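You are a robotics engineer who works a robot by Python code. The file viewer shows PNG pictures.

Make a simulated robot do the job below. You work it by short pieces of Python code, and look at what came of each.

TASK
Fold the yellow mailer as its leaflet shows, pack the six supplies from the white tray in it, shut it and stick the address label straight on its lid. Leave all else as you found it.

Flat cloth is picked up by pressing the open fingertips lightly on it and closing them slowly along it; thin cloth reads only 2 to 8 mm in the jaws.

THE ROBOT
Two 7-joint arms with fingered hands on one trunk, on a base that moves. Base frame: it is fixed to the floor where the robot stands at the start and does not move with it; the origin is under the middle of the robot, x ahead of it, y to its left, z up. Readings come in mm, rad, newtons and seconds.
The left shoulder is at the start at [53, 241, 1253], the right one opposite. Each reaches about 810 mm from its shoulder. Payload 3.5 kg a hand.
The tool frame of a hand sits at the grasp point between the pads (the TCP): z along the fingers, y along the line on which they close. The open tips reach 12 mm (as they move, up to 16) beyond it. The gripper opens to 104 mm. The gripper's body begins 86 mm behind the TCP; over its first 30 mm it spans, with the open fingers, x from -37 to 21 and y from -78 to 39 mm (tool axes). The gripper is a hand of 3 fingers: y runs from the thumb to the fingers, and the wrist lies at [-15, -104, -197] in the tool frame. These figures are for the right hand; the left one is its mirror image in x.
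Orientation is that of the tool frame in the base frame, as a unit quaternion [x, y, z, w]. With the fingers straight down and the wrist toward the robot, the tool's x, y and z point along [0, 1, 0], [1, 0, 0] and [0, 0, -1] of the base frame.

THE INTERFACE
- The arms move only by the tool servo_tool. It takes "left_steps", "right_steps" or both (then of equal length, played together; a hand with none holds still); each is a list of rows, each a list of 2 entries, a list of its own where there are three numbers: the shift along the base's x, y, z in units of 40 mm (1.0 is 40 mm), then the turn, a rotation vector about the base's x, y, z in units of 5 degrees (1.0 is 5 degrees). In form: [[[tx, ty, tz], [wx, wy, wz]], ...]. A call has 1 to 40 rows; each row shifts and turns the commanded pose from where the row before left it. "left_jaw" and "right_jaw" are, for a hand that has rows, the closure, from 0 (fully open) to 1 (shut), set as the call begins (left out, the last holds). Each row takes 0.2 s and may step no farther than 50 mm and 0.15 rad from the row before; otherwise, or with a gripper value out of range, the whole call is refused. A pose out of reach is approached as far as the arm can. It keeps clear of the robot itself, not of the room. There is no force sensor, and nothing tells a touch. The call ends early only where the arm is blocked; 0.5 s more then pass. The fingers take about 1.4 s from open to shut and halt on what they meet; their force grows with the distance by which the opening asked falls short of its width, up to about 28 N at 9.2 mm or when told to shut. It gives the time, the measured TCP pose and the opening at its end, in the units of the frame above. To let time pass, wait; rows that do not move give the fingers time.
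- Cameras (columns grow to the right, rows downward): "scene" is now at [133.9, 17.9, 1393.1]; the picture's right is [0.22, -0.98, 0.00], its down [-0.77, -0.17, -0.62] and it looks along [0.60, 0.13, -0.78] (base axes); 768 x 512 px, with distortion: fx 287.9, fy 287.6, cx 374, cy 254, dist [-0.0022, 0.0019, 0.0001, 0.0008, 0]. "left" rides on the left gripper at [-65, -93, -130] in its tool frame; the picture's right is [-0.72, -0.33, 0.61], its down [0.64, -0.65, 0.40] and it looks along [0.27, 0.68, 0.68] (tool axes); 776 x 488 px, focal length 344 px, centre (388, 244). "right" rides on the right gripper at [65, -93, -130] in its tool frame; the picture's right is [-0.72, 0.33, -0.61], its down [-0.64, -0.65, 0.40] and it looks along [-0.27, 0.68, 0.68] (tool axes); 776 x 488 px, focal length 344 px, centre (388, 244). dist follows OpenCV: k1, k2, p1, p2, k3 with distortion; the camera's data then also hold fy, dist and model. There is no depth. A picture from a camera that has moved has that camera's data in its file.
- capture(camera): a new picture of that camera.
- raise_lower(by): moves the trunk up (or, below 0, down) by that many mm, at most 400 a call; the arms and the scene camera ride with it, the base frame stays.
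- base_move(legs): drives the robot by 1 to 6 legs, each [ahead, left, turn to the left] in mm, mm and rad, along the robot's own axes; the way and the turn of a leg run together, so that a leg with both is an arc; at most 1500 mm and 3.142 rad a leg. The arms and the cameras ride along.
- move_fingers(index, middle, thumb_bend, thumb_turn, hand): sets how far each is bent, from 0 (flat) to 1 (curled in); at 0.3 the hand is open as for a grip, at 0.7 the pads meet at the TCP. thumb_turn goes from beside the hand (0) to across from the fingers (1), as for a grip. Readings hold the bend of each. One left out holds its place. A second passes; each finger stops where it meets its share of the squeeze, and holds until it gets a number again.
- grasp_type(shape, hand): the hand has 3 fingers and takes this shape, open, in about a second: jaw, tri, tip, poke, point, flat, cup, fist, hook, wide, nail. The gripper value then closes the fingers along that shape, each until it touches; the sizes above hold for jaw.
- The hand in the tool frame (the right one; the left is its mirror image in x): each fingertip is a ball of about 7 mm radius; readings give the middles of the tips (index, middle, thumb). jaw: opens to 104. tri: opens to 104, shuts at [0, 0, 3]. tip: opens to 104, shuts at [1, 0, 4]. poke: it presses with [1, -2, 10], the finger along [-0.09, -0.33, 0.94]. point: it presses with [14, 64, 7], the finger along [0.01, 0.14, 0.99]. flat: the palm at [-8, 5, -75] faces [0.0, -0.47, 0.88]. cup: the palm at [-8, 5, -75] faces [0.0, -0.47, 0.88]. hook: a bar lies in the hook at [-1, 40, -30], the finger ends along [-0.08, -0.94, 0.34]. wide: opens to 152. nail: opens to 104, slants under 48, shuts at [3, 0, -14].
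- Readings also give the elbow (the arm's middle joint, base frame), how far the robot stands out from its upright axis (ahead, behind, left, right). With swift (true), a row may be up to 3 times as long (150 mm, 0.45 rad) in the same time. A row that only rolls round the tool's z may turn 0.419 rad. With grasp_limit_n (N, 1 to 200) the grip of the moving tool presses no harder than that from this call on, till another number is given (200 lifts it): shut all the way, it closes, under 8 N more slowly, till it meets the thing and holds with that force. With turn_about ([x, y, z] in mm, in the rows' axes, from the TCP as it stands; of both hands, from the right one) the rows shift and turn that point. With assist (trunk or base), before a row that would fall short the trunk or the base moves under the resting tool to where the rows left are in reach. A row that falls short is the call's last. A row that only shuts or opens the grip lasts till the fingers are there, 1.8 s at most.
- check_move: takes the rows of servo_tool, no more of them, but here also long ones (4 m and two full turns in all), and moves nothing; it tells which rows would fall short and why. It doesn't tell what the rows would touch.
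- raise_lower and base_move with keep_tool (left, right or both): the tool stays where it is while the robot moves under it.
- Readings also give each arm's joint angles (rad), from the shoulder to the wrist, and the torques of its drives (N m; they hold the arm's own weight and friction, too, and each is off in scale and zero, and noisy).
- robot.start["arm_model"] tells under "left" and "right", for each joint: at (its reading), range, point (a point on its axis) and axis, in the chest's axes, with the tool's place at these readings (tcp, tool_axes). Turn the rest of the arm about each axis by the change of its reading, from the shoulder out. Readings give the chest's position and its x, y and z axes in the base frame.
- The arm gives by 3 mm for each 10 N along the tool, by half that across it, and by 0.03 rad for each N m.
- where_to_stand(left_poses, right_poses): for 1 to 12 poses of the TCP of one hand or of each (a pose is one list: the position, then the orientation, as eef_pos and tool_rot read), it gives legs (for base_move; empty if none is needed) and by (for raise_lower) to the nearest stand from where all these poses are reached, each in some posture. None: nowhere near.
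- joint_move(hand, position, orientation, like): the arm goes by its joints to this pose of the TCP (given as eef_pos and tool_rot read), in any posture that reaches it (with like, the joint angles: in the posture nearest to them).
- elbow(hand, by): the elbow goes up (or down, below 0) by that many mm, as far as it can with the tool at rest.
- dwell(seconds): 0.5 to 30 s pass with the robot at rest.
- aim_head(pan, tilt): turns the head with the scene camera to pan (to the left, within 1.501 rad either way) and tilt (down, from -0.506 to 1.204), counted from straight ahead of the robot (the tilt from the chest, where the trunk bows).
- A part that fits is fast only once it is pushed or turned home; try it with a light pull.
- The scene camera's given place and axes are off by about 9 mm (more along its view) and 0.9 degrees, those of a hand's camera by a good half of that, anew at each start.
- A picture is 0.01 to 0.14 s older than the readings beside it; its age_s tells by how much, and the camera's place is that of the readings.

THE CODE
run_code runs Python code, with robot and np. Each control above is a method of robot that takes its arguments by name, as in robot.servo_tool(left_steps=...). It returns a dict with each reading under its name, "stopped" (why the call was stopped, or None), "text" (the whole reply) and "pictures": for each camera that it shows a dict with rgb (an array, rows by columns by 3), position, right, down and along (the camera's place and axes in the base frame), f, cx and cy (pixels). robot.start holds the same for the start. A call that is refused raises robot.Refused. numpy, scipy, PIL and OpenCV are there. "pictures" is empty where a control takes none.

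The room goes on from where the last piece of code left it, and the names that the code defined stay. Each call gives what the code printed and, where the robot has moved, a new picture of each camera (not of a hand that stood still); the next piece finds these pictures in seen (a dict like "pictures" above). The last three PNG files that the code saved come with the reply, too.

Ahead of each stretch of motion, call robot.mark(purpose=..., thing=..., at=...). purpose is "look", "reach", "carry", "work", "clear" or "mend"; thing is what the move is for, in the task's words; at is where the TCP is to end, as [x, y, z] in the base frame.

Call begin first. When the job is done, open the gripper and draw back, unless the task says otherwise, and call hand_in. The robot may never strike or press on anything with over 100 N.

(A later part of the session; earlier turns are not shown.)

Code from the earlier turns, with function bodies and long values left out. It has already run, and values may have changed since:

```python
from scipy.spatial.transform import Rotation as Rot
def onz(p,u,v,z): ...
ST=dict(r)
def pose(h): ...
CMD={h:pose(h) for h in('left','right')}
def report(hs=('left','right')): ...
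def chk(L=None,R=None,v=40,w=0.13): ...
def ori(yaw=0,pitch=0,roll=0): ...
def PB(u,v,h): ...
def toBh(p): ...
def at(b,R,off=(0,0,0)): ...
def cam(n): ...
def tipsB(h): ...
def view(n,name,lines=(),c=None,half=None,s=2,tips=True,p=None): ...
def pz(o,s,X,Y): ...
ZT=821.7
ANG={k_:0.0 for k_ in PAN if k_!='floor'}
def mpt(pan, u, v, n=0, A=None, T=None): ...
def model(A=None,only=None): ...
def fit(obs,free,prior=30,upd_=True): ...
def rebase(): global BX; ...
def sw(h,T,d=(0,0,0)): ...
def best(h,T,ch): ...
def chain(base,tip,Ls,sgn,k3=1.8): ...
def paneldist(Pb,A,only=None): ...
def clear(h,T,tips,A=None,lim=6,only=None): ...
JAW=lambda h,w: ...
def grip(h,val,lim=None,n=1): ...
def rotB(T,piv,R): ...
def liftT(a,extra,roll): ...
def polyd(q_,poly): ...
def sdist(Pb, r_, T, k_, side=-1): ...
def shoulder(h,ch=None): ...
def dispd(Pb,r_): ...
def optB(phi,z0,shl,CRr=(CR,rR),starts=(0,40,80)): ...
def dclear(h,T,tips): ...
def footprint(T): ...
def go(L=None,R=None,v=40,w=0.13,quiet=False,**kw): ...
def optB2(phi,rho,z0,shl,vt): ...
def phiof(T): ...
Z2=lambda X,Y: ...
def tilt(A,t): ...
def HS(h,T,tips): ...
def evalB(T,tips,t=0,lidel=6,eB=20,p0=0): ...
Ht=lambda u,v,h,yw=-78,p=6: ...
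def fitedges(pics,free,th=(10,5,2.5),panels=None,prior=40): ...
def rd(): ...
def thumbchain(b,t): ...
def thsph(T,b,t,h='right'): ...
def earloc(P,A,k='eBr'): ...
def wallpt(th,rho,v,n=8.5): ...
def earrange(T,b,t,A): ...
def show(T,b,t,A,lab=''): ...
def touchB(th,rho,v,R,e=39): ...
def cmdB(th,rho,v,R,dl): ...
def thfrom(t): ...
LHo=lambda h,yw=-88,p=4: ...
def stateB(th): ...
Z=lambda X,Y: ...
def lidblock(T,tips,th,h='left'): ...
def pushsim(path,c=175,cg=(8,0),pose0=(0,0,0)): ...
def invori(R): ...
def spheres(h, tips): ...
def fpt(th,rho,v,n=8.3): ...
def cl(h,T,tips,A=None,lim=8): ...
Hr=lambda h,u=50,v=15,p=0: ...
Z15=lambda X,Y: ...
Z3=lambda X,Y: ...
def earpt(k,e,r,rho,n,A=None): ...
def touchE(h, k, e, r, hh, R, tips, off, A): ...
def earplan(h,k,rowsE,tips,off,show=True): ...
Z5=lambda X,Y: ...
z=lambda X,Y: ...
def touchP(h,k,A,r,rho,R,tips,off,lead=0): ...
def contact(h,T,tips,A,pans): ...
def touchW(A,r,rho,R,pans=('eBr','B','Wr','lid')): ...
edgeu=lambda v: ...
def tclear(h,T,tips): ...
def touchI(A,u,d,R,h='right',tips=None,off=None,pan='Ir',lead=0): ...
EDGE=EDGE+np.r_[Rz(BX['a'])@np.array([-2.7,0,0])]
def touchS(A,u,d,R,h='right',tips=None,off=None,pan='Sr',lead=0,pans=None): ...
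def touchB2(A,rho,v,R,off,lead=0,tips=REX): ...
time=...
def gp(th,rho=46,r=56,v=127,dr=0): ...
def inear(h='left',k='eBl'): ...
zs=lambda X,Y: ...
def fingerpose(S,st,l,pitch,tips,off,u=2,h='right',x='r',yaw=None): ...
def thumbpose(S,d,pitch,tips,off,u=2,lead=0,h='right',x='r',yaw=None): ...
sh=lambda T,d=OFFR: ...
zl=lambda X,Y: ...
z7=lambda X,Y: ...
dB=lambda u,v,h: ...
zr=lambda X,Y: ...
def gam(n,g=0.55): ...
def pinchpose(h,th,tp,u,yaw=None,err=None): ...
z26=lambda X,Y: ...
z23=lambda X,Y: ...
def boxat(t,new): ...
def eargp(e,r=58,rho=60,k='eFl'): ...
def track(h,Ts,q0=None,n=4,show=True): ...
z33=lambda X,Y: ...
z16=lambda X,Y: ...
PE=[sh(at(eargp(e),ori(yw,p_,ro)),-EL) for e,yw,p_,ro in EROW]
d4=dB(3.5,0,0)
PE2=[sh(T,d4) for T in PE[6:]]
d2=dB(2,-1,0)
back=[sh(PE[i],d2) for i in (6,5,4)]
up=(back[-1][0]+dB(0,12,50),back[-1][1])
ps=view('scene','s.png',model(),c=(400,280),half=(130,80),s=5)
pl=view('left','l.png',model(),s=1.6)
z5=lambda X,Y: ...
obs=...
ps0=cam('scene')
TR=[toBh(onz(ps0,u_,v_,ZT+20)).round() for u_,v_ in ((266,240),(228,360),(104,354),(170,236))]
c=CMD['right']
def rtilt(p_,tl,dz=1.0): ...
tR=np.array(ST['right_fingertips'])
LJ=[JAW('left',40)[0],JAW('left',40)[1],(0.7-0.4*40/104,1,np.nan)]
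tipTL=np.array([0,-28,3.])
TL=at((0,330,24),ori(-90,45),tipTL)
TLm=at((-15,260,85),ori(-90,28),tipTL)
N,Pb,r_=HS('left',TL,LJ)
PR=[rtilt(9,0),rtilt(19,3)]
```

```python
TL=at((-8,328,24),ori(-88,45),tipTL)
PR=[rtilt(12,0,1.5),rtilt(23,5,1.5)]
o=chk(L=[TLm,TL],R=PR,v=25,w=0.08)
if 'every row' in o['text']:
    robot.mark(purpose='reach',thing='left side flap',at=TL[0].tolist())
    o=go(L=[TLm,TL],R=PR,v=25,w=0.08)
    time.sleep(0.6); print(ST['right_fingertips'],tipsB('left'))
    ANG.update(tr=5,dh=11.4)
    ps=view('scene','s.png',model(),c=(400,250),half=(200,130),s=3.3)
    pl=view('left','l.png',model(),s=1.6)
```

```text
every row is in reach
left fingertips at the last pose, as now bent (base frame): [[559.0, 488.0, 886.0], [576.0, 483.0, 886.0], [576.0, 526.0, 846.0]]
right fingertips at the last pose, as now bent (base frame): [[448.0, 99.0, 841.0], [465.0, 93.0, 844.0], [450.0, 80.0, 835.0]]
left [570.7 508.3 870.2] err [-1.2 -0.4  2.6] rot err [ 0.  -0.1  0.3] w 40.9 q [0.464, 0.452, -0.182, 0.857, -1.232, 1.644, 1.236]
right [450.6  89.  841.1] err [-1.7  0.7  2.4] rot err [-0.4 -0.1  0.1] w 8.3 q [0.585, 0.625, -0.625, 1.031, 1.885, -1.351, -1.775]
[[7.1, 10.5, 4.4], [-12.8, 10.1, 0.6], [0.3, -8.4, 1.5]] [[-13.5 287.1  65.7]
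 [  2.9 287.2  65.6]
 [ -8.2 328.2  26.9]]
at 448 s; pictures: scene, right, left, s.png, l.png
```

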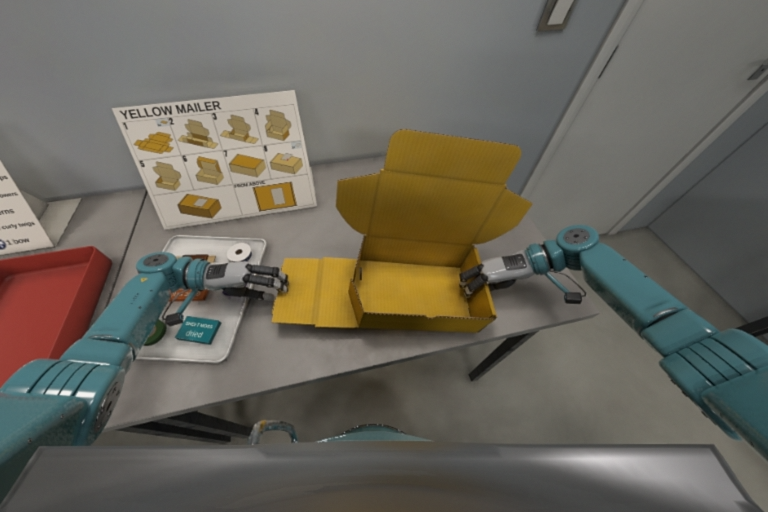

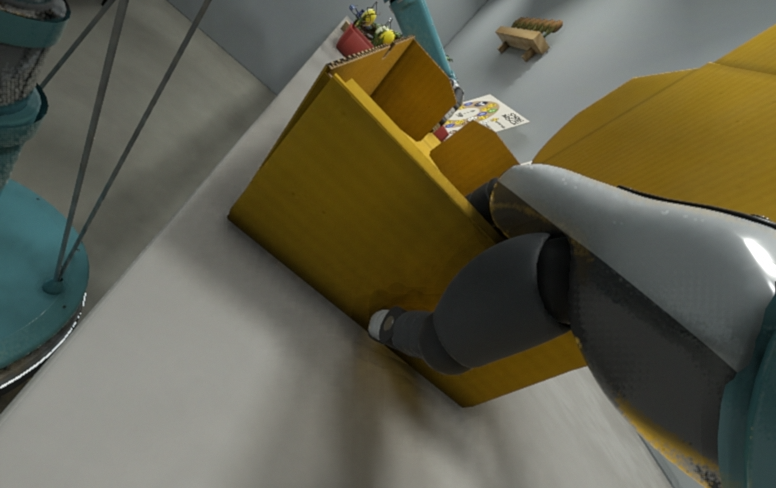

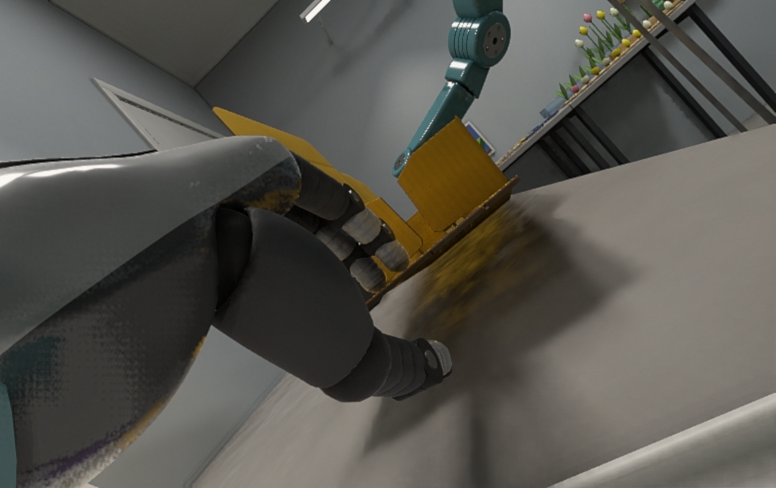

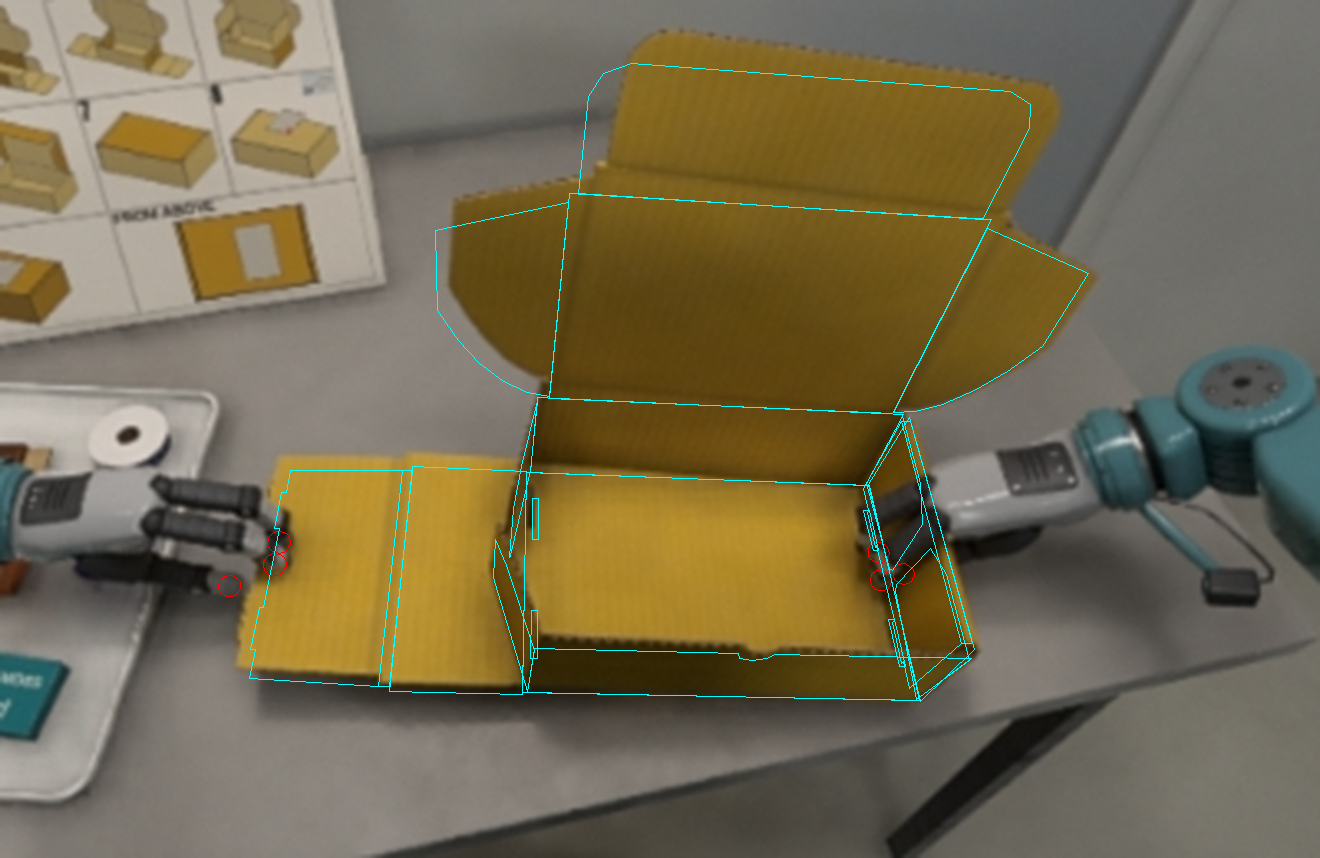

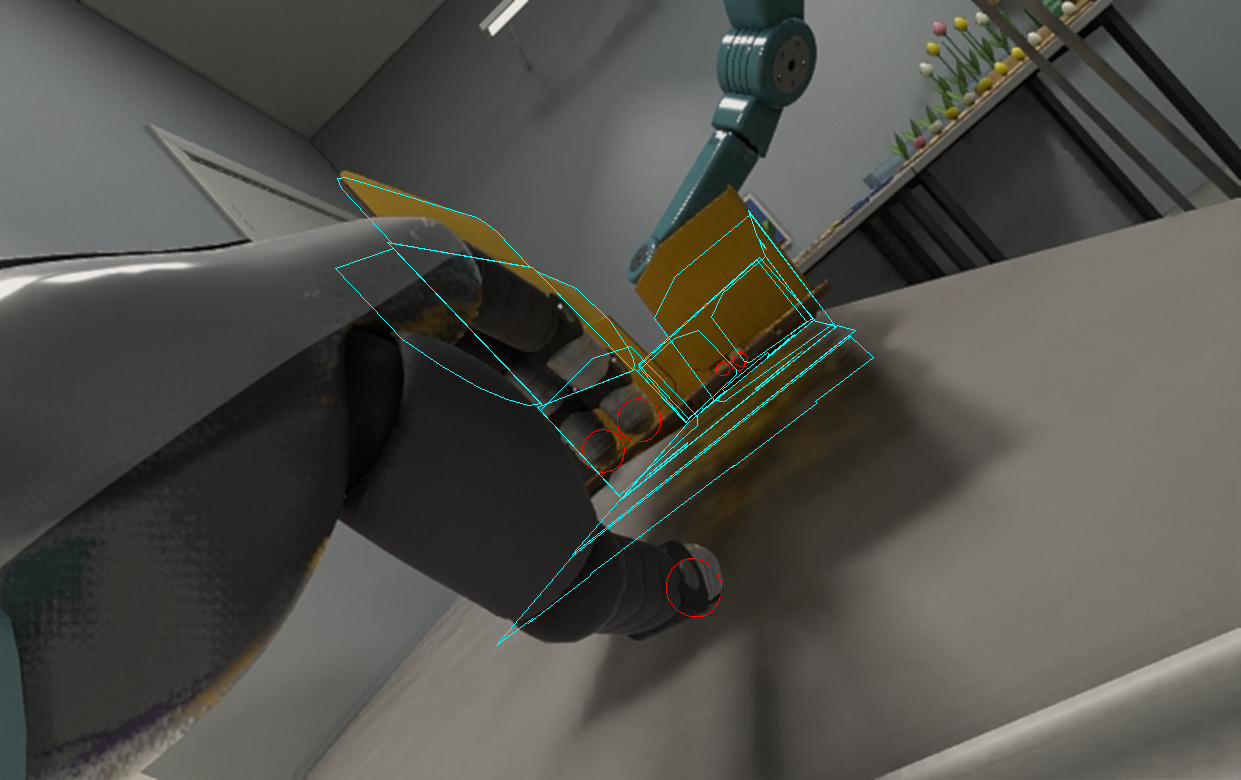

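```python
ANG.update(tr=0.,dh=0.)
def lthumb(th,rad,pitch,u=-8,n=9.5):
    t=np.radians(th); return at((u,130+rad*np.cos(t)+n*np.sin(t),0.85+rad*np.sin(t)-n*np.cos(t)),ori(-88,pitch),tipTL)
L1=at((-8,284,32),ori(-88,47),tipTL); L2=lthumb(19,150,47)
for th in (19,30,45,60,75,88):
    A=dict(ANG); A['Sl']=th; T=lthumb(th,150,47); print(th,toBh(T[0]).round(),cl('left',T,LJ,A,12),sw('left',T)[0])
PR=[None,rtilt(6,0,1.0),rtilt(-11,0,0.5)]
o=chk(L=[L1,L2,None],R=PR,v=15,w=0.07)
if 'every row' in o['text']:
    robot.mark(purpose='work',thing='left side wall',at=L2[0].tolist())
    o=go(L=[L1,L2,None],R=PR,v=15,w=0.07)
    time.sleep(0.6); print(ST['right_fingertips'],tipsB('left'))
    ANG.update(Sl=20)
    ps=view('scene','s.png',model(),c=(400,250),half=(200,130),s=3.3)
    pl=view('left','l.png',model(),s=1.6)
```

```text
19 [ -7. 258.  63.] {'Il': ('th2', -3.9)} 533
30 [ -7. 248.  90.] {'Il': ('th2', 0.1)} 514
45 [ -7. 226. 123.] {'Il': ('th3', 0.4)} 489
60 [ -7. 196. 149.] {'Il': ('th3', -0.2)} 469
75 [ -7. 161. 166.] {'Il': ('th3', -0.8)} 456
88 [ -7. 128. 173.] {'Il': ('th3', -1.3)} 450
every row is in reach
left fingertips at the last pose, as now bent (base frame): [[544.0, 438.0, 904.0], [561.0, 434.0, 904.0], [560.0, 475.0, 863.0]]
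right fingertips at the last pose, as now bent (base frame): [[448.0, 100.0, 833.0], [467.0, 96.0, 836.0], [450.0, 82.0, 839.0]]
left [555.  457.3 886.4] err [-1.4 -1.5  1.5] rot err [ 0.4 -0.1  0.4] w 41.7 q [0.393, 0.384, -0.162, 1.054, -1.258, 1.553, 1.356]
right [452.3  89.4 839.6] err [-0.5 -0.4  2.2] rot err [-0.  -0.1  0. ] w 9.0 q [0.728, 0.688, -0.932, 1.445, 1.321, -1.241, -1.114]
[[6.9, 7.8, 2.8], [-9.8, 8.3, -0.8], [0.0, -11.4, 3.7]] [[-13.3 234.3  82.5]
 [  3.1 234.4  82.4]
 [ -9.4 275.1  40.4]]
at 451 s; pictures: scene, right, left, s.png, l.png
```

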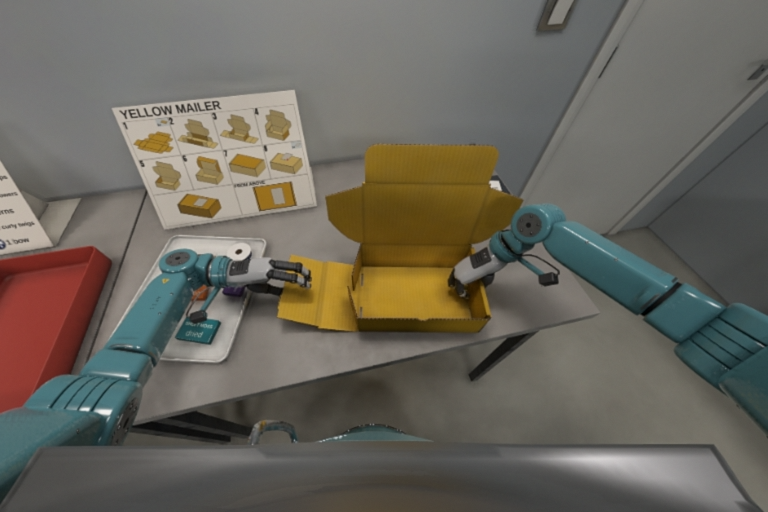

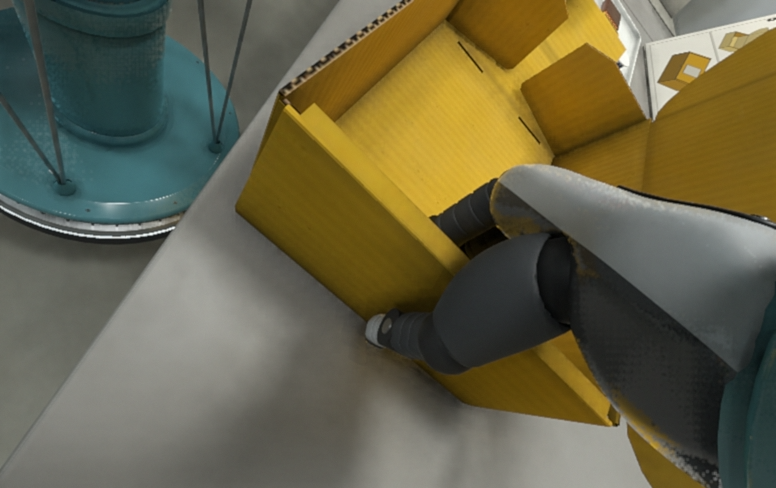

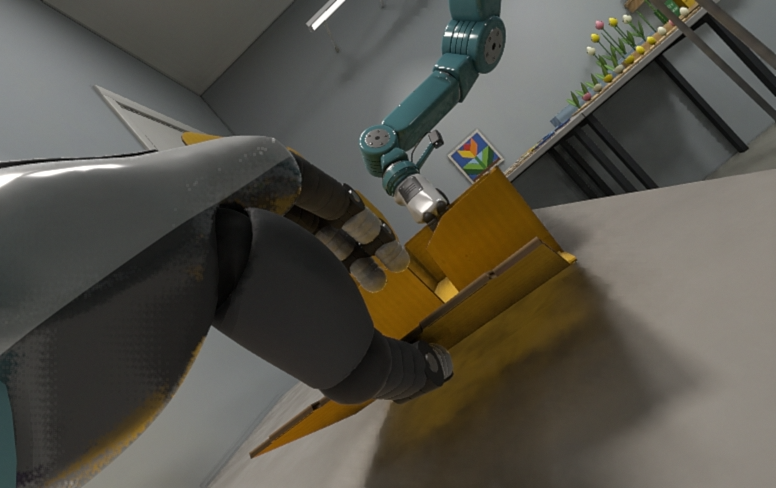

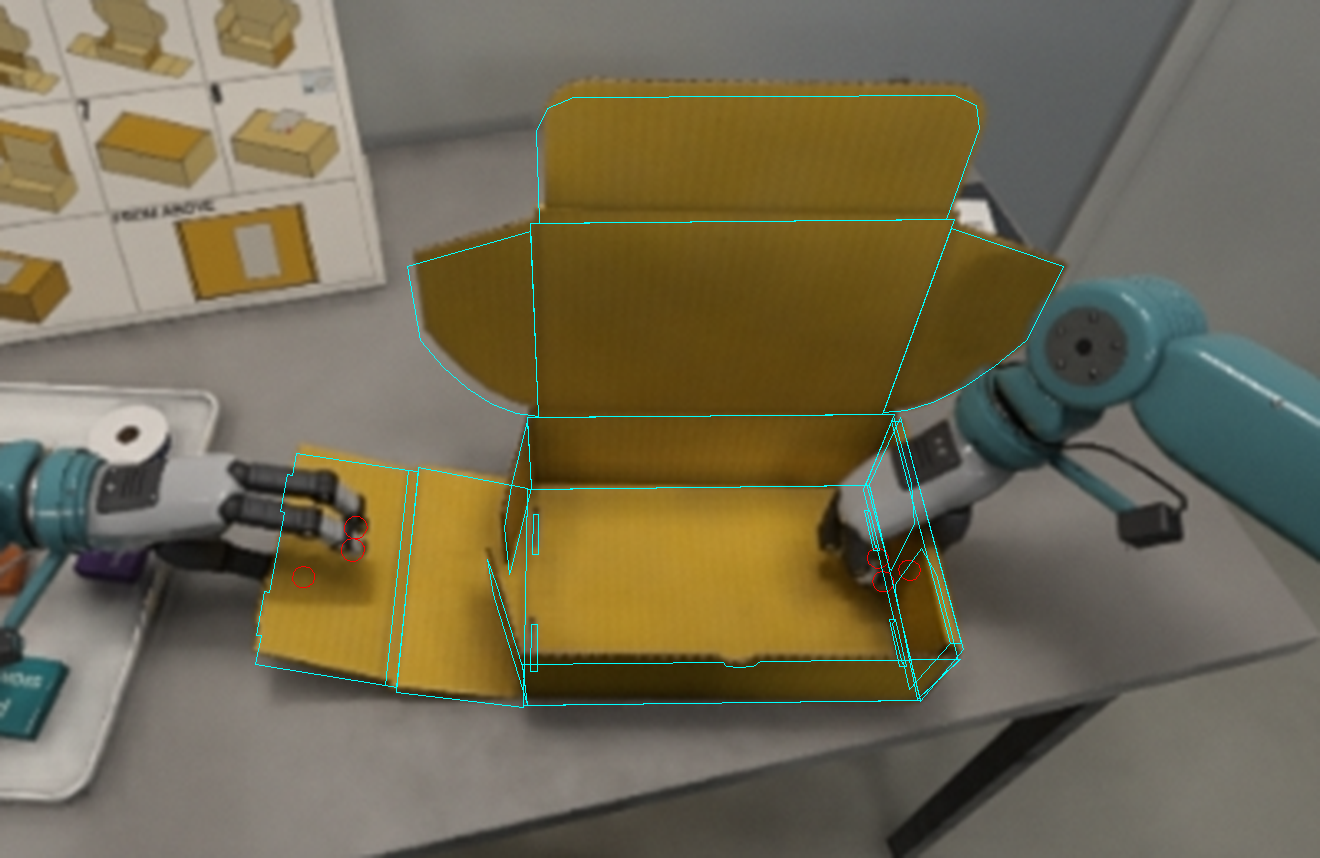

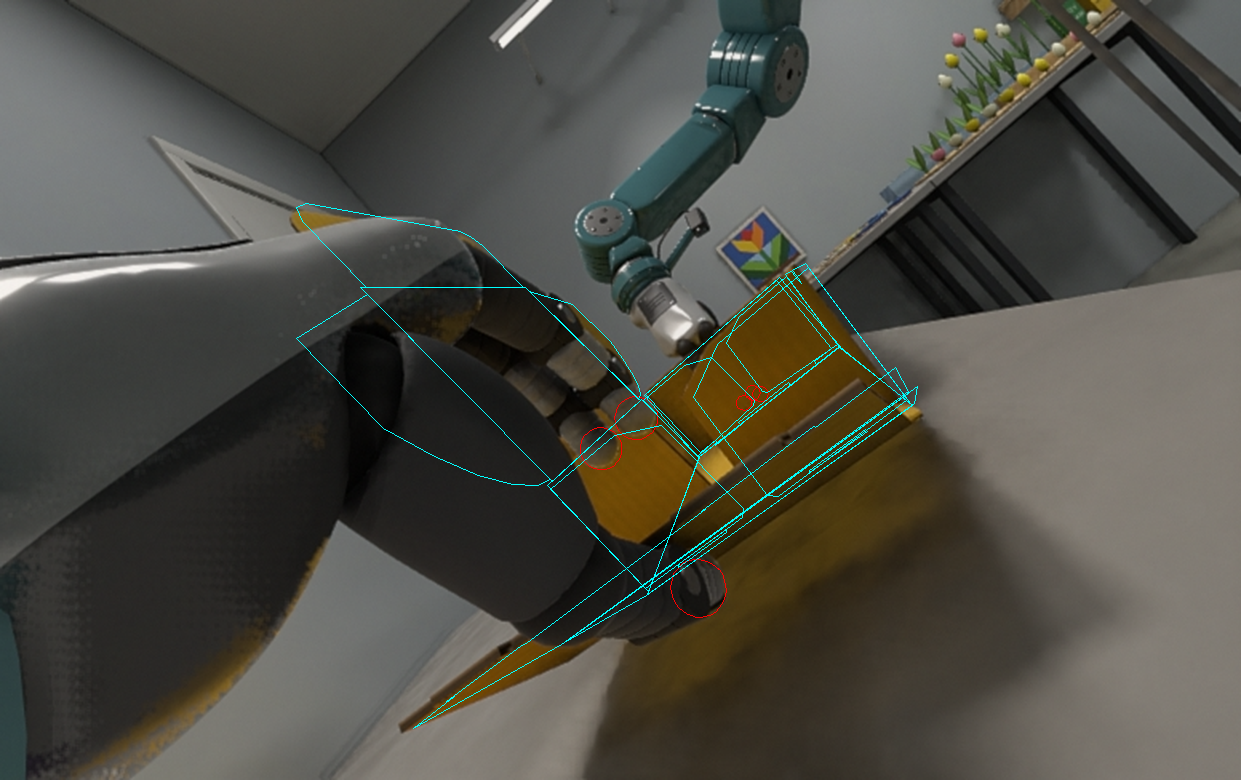

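```python
z33=lambda X,Y: pz((200,120),3.3,X,Y)
pr=cam('right')
ANG.update(Sl=12,stl=15)
obs=[(ps,z33(537,209),('lid',332,120)),(ps,z33(957,210),('lid',332,-120)),(ps,z33(413,252),('Wl',300,193.5)),(ps,z33(1067,260),('Wr',300,-193.5)),
(ps,z33(960,655),('F',-168,-128)),(ps,z33(921,699),('floor',-85,-131)),(ps,z33(487,548),('eFl',-149,208)),(ps,z33(301,444),('Il',79,302)),(ps,z33(254,650),('Il',-79,302)),(ps,z33(399,688),('Sl',-86,215)),(ps,z33(421,466),('Sl',86,215)),(ps,z33(522,655),('F',-168,128)),
(pl,z16(858,380),('Il',-79,302)),(pl,z16(922,415),('Sl',-86,215)),(pl,z16(401,729),('Il',79,302)),(pl,z16(796,266),('F',-168,128)),(pl,z16(781,441),('Il',-60,303.5)),(pl,z16(503,650),('Il',60,303.5)),
(pr,(459,42),('floor',-62,124)),(pr,(483,72),('floor',-27.5,124)),(pr,(236,209),('floor',-85,-131)),(pr,(521,86),('eBl',88,206))]
fit(obs,['du','dv','yaw','F','B','eFl','eBl','Sl','stl','tr','dh','tp'],prior=100)
view('left','l.png',model(),s=1.6,p=pl); view('right','r.png',model(),c=(520,90),half=(140,90),s=4.5,p=pr)
print(mpt('floor',0,131),mpt('floor',0,-131),mpt('eFl',-88,206),mpt('Sl',0,150))
```

```text
{'du': 1.8, 'dv': -0.7, 'yaw': -0.9, 'F': 85.4, 'B': 85.7, 'eFl': 72.3, 'eBl': 74.9, 'Sl': 12.6, 'stl': 14.3, 'tr': -0.2, 'dh': 3.3, 'tp': 0.2} res [ 1.1  0.2  0.5  0.5  0.4  0.2  0.8  0.2  1.   1.9  0.6  0.5  1.   0.7  1.6  1.5  1.8 41.3  1.9  1.3  1.   0.3]
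[  3.94 129.23   3.97] [  -0.33 -130.63    4.93] [ -6.79 150.04  12.84] [  4.26 147.64   8.02]
at 451 s; pictures: l.png, r.png
```

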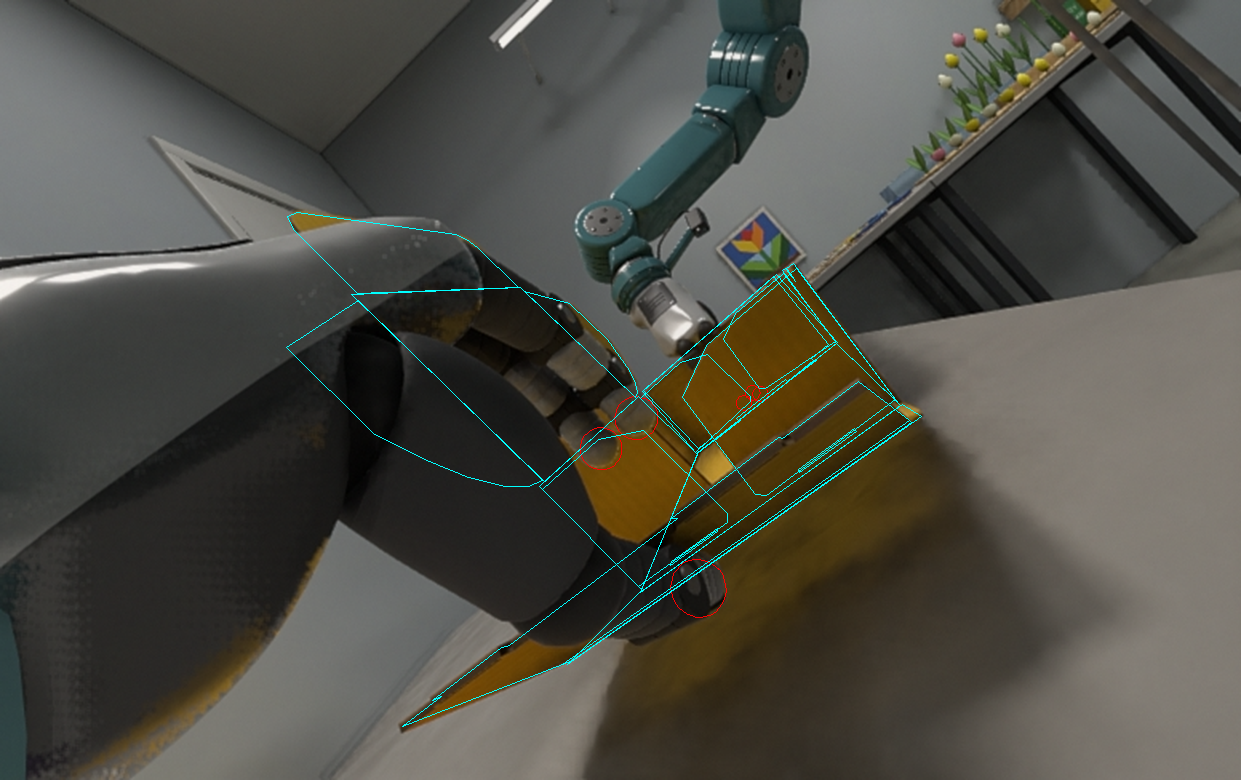

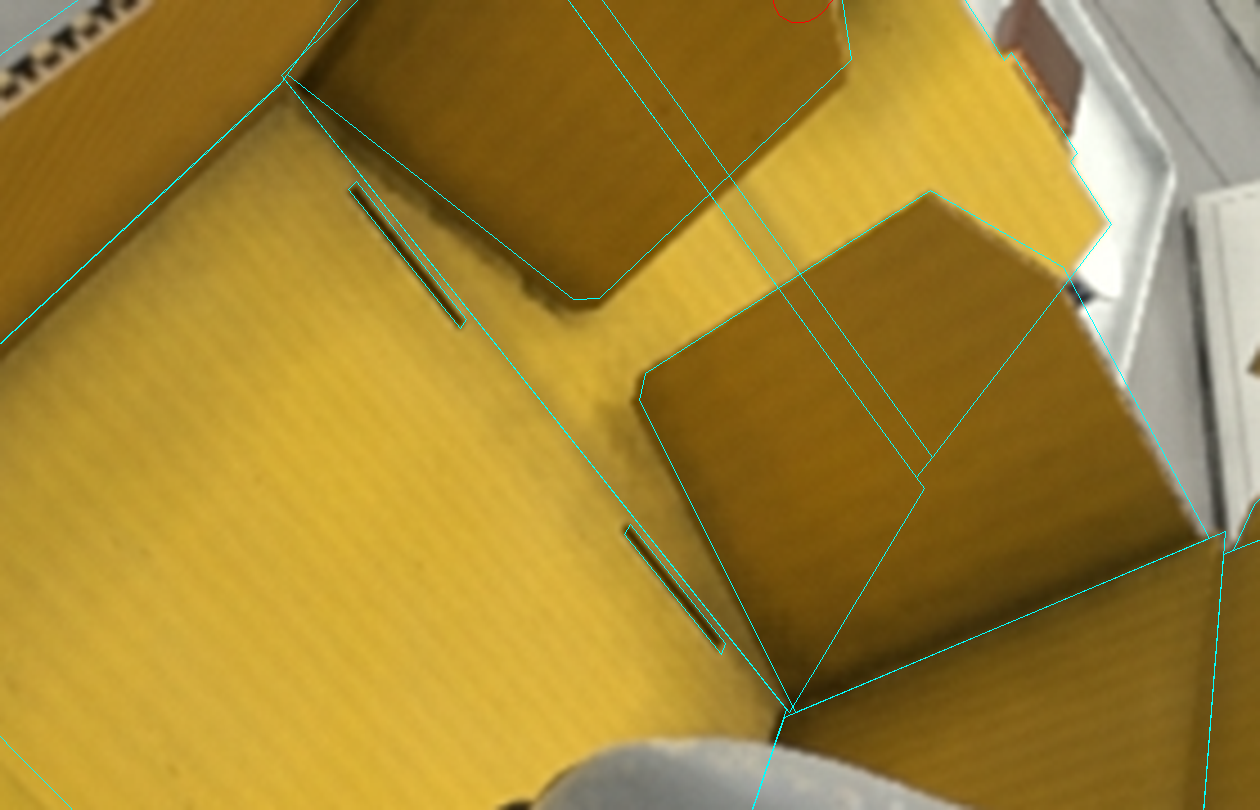

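```python
ANG.update(tr=0.,tp=0.,dh=1.); rebase(); E=toBh(EDGE)
P=[at((-8,268,60),ori(-88,47),tipTL),at((-8,256,80),ori(-88,47),tipTL)]
o=go(L=P,v=8)
time.sleep(0.6); print(ST['right_fingertips'],tipsB('left')); report(['right'])
ANG.update(Sl=30,stl=12,eFl=75)
ps=view('scene','s.png',model(),c=(360,290),half=(100,60),s=6)
pr=view('right','r.png',model(),c=(520,90),half=(140,90),s=4.5)
pl=view('left','l.png',model(),s=1.6)
```

```text
{'o': array([488.29, 208.99,   0.  ]), 'a': -18.230983334021175}
left [555.5 438.1 923.8] err [-0.6 -0.3 -0.4] rot err [ 0.6 -0.2  0.1] w 41.9 q [0.389, 0.391, -0.18, 1.22, -1.257, 1.508, 1.504]
[[6.9, 7.8, 2.8], [-10.6, 7.1, -1.2], [1.6, -11.3, 3.2]] [[-12.9 216.7 119.9]
 [  3.5 216.7 119.8]
 [ -8.8 257.5  77.9]]
right [452.4  89.1 839.7] err [-0.4 -0.7  2.3] rot err [ 0.3 -0.2  0.1] w 8.9 q [0.726, 0.689, -0.929, 1.443, 1.326, -1.237, -1.117]
at 453 s; pictures: scene, left, s.png, r.png, l.png
```

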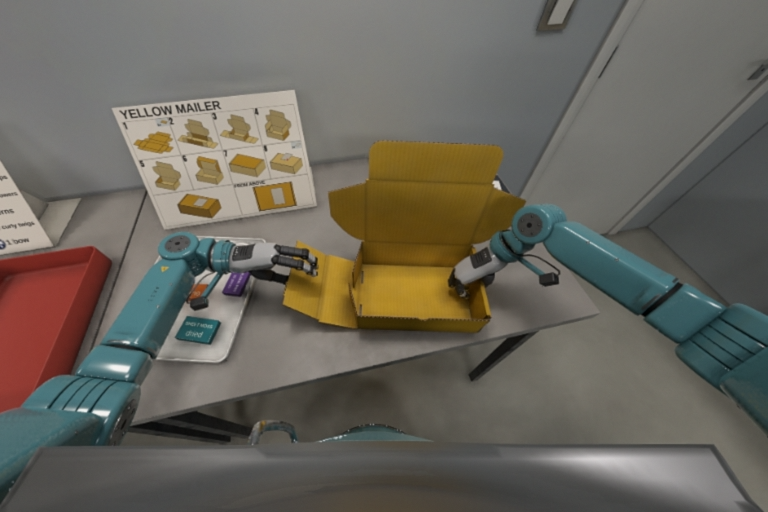

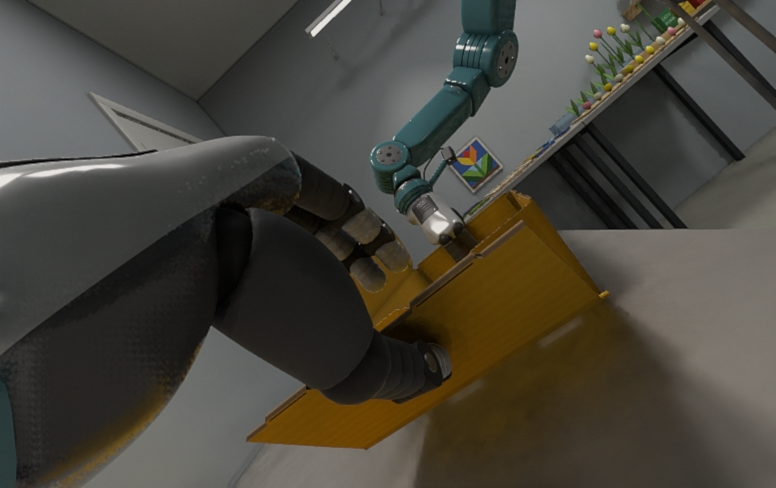

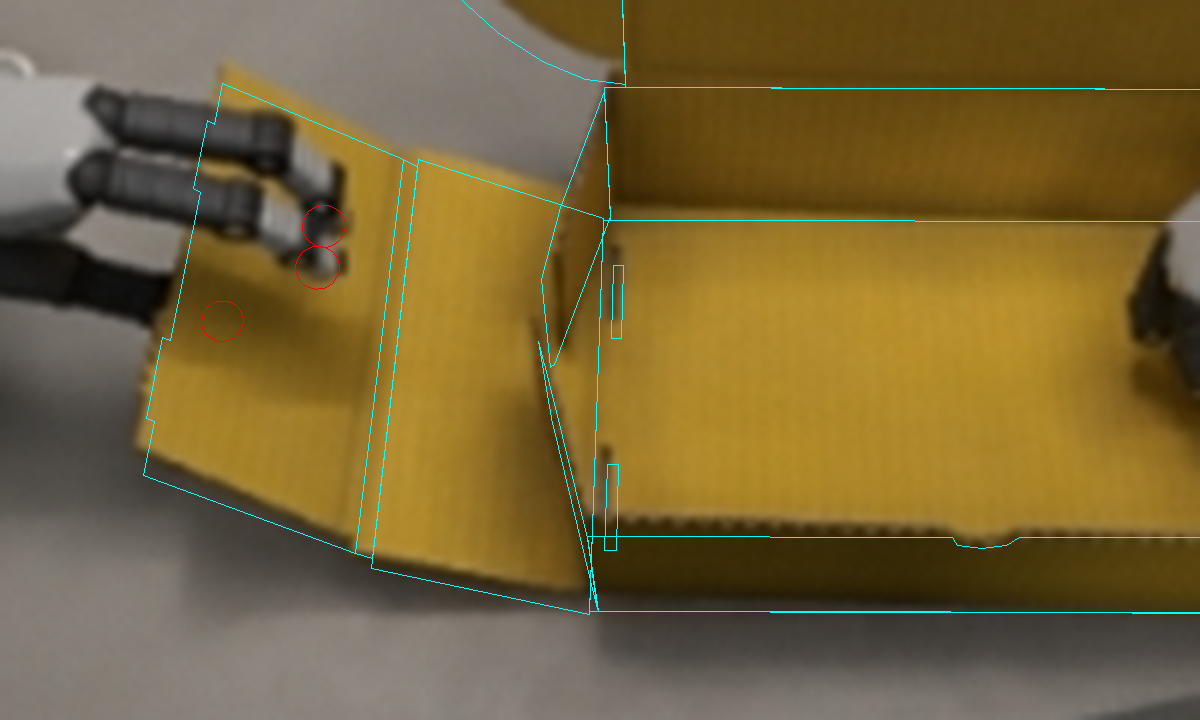

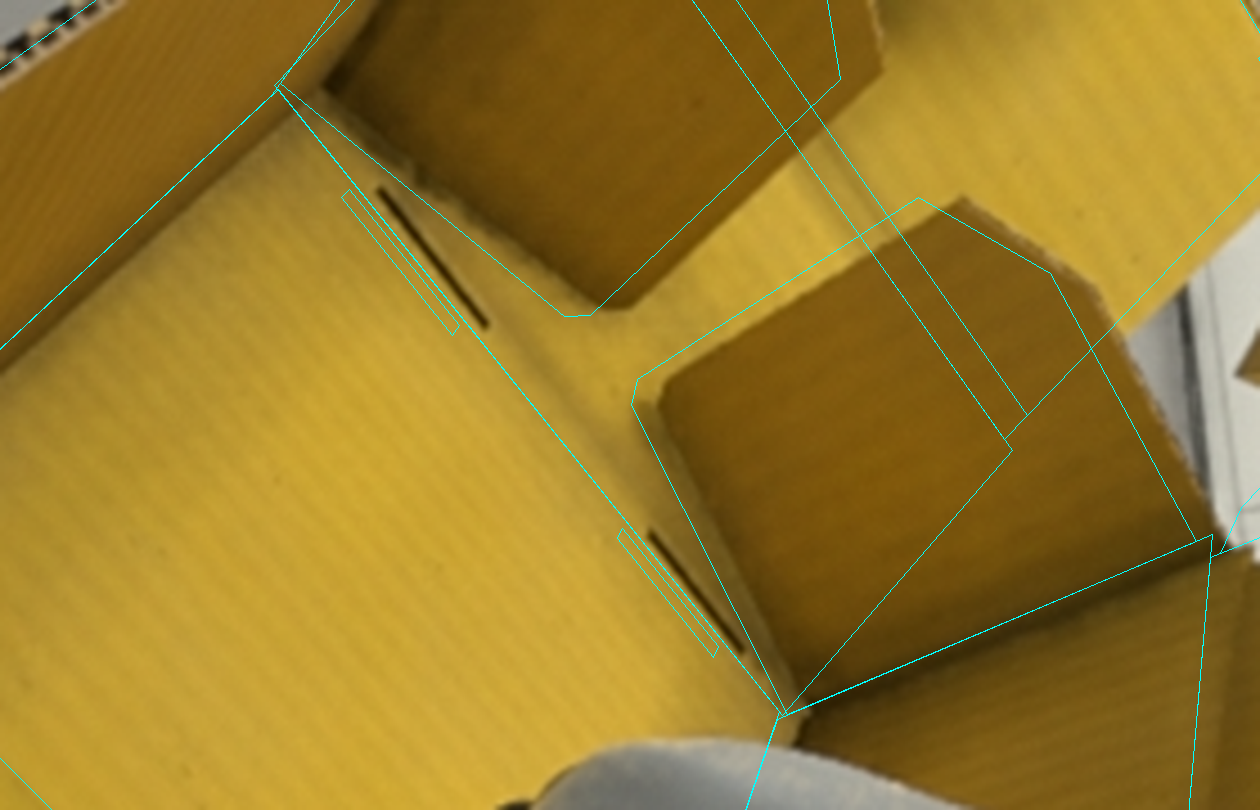

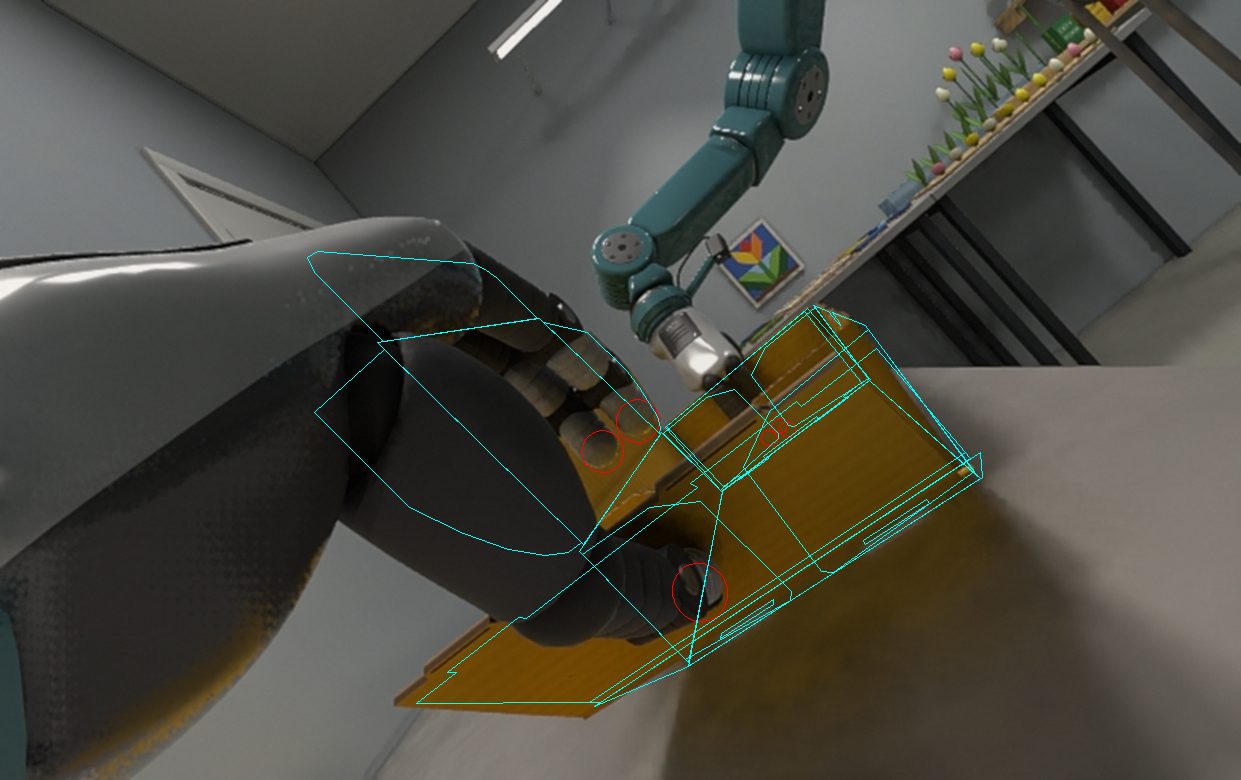

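```python
z6=lambda X,Y: pz((260,230),6,X,Y); z45=lambda X,Y: pz((380,0),4.5,X,Y)
ANG.update(Sl=20,stl=25,tr=1,dh=3)
obs=[(ps,z6(226,62),('Il',79,302)),(ps,z6(134,444),('Il',-79,302)),(ps,z6(378,562),('Sl',-86,215)),(ps,z6(418,149),('Sl',86,215)),(ps,z6(532,313),('eFl',-149,208)),(ps,z6(584,516),('F',-168,128)),(ps,z6(607,447),('floor',-27.5,124)),(ps,z6(616,246),('floor',62,124)),(ps,z6(609,73),('B',168,128)),
(pl,z16(836,351),('Il',-79,302)),(pl,z16(973,468),('Sl',-86,215)),(pl,z16(394,704),('Il',79,302)),(pl,z16(586,718),('Sl',86,215)),
(pr,z45(380,187),('floor',-62,124)),(pr,z45(488,327),('floor',-27.5,124)),(pr,z45(651,531),('floor',27.5,124)),(pr,z45(744,654),('floor',62,124)),(pr,(236,209),('floor',-85,-131)),(pr,z45(658,400),('eBl',87.5,204)),(pr,z45(963,197),('eBl',149,208)),(pr,z45(884,72),('eFl',-149,208)),(pr,z45(598,310),('eFl',-87.5,204))]
fit(obs,['du','dv','yaw','F','B','eFl','eBl','Sl','stl','tr','dh','tp'],prior=100)
view('right','r.png',model(),c=(520,90),half=(140,90),s=4.5,p=pr)
print(mpt('floor',0,131),mpt('floor',0,-131),mpt('eFl',-87.5,204),mpt('Sl',0,150))
```

```text
{'du': 1.1, 'dv': 2.2, 'yaw': -1.0, 'F': 86.1, 'B': 85.4, 'eFl': 73.9, 'eBl': 78.1, 'Sl': 23.0, 'stl': 20.2, 'tr': 2.7, 'dh': -0.1, 'tp': 0.3} res [0.2 1.  3.9 1.1 1.6 0.7 0.7 1.2 0.7 1.3 0.7 1.4 1.2 0.7 0.8 0.6 0.5 0.9 1.1 0.5 0.7 1.1]
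[  3.46 131.97   7.4 ] [  -1.18 -127.6    -4.9 ] [ -8.41 149.79  15.71] [  3.81 148.95  15.58]
at 453 s; pictures: r.png
```

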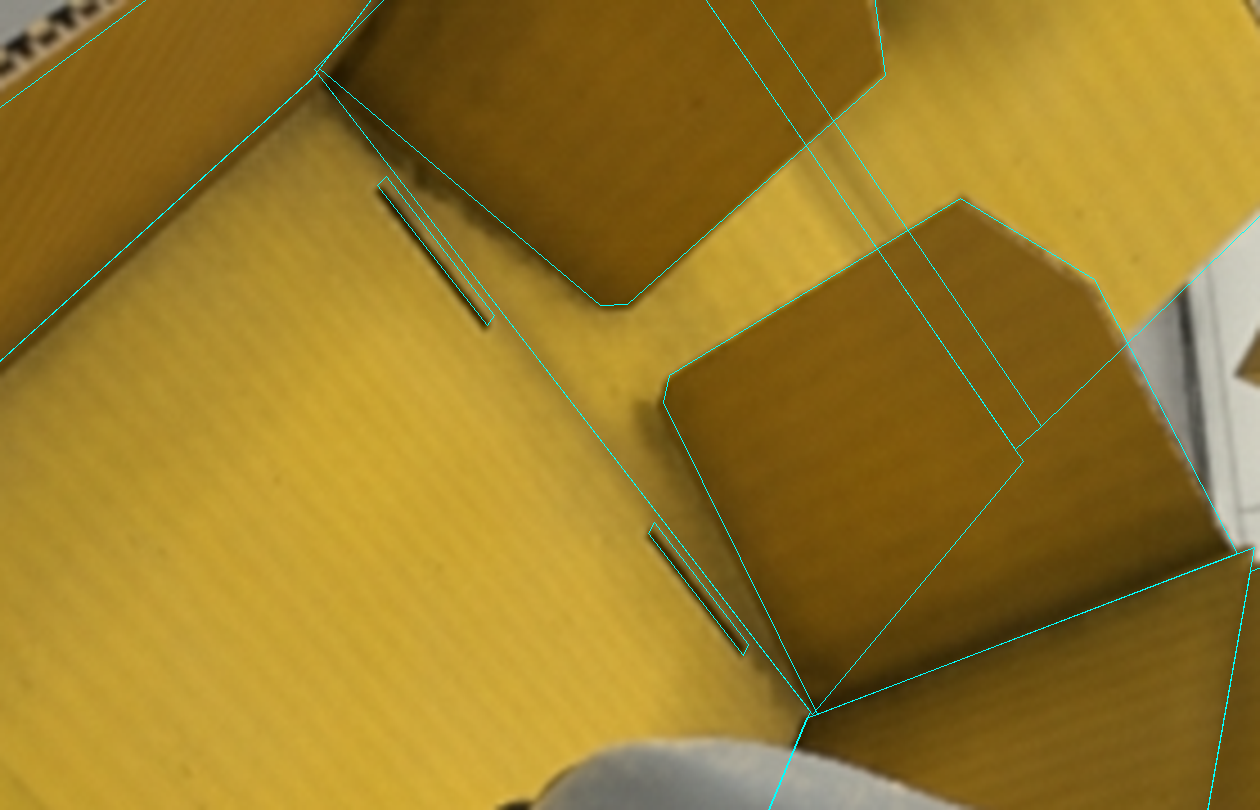

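```python
ANG.update(tr=0.,tp=0.,dh=1.,dv=0.5); rebase(); E=toBh(EDGE)
P=[at((-8,241,96),ori(-88,47),tipTL),at((-8,224,110),ori(-88,47),tipTL)]
cR=CMD['right']; Rm=(cR[0],Rot.from_rotvec(dB(1,0,0)*np.radians(-3)).as_matrix()@cR[1])
o=go(L=P,R=[Rm,None],v=7)
time.sleep(0.6); print(ST['right_fingertips'],tipsB('left'))
ANG.update(Sl=45,stl=20,eFl=82,eBl=82)
ps=view('scene','s.png',model(),c=(360,290),half=(100,60),s=6)
pr=view('right','r.png',model(),c=(520,90),half=(140,90),s=4.5)
pl=view('left','l.png',model(),s=1.6)
```

```text
{'o': array([489.53, 209.11,   0.  ]), 'a': -19.24046510864948}
left [550.  407.1 955.1] err [-0.8  0.   0.9] rot err [ 0.5 -0.2  0.3] w 40.0 q [0.403, 0.37, -0.215, 1.342, -1.274, 1.447, 1.625]
right [453.   89.9 840.2] err [0.2 0.1 2.8] rot err [ 0.8 -0.5  0.1] w 8.9 q [0.738, 0.679, -0.951, 1.461, 1.278, -1.253, -1.068]
[[8.1, 8.1, 2.8], [-11.0, 7.6, -0.9], [1.6, -11.3, 3.2]] [[-13.2 184.9 151.2]
 [  3.3 185.  151.1]
 [ -9.3 223.1 112.1]]
at 455 s; pictures: scene, left, s.png, r.png, l.png
```

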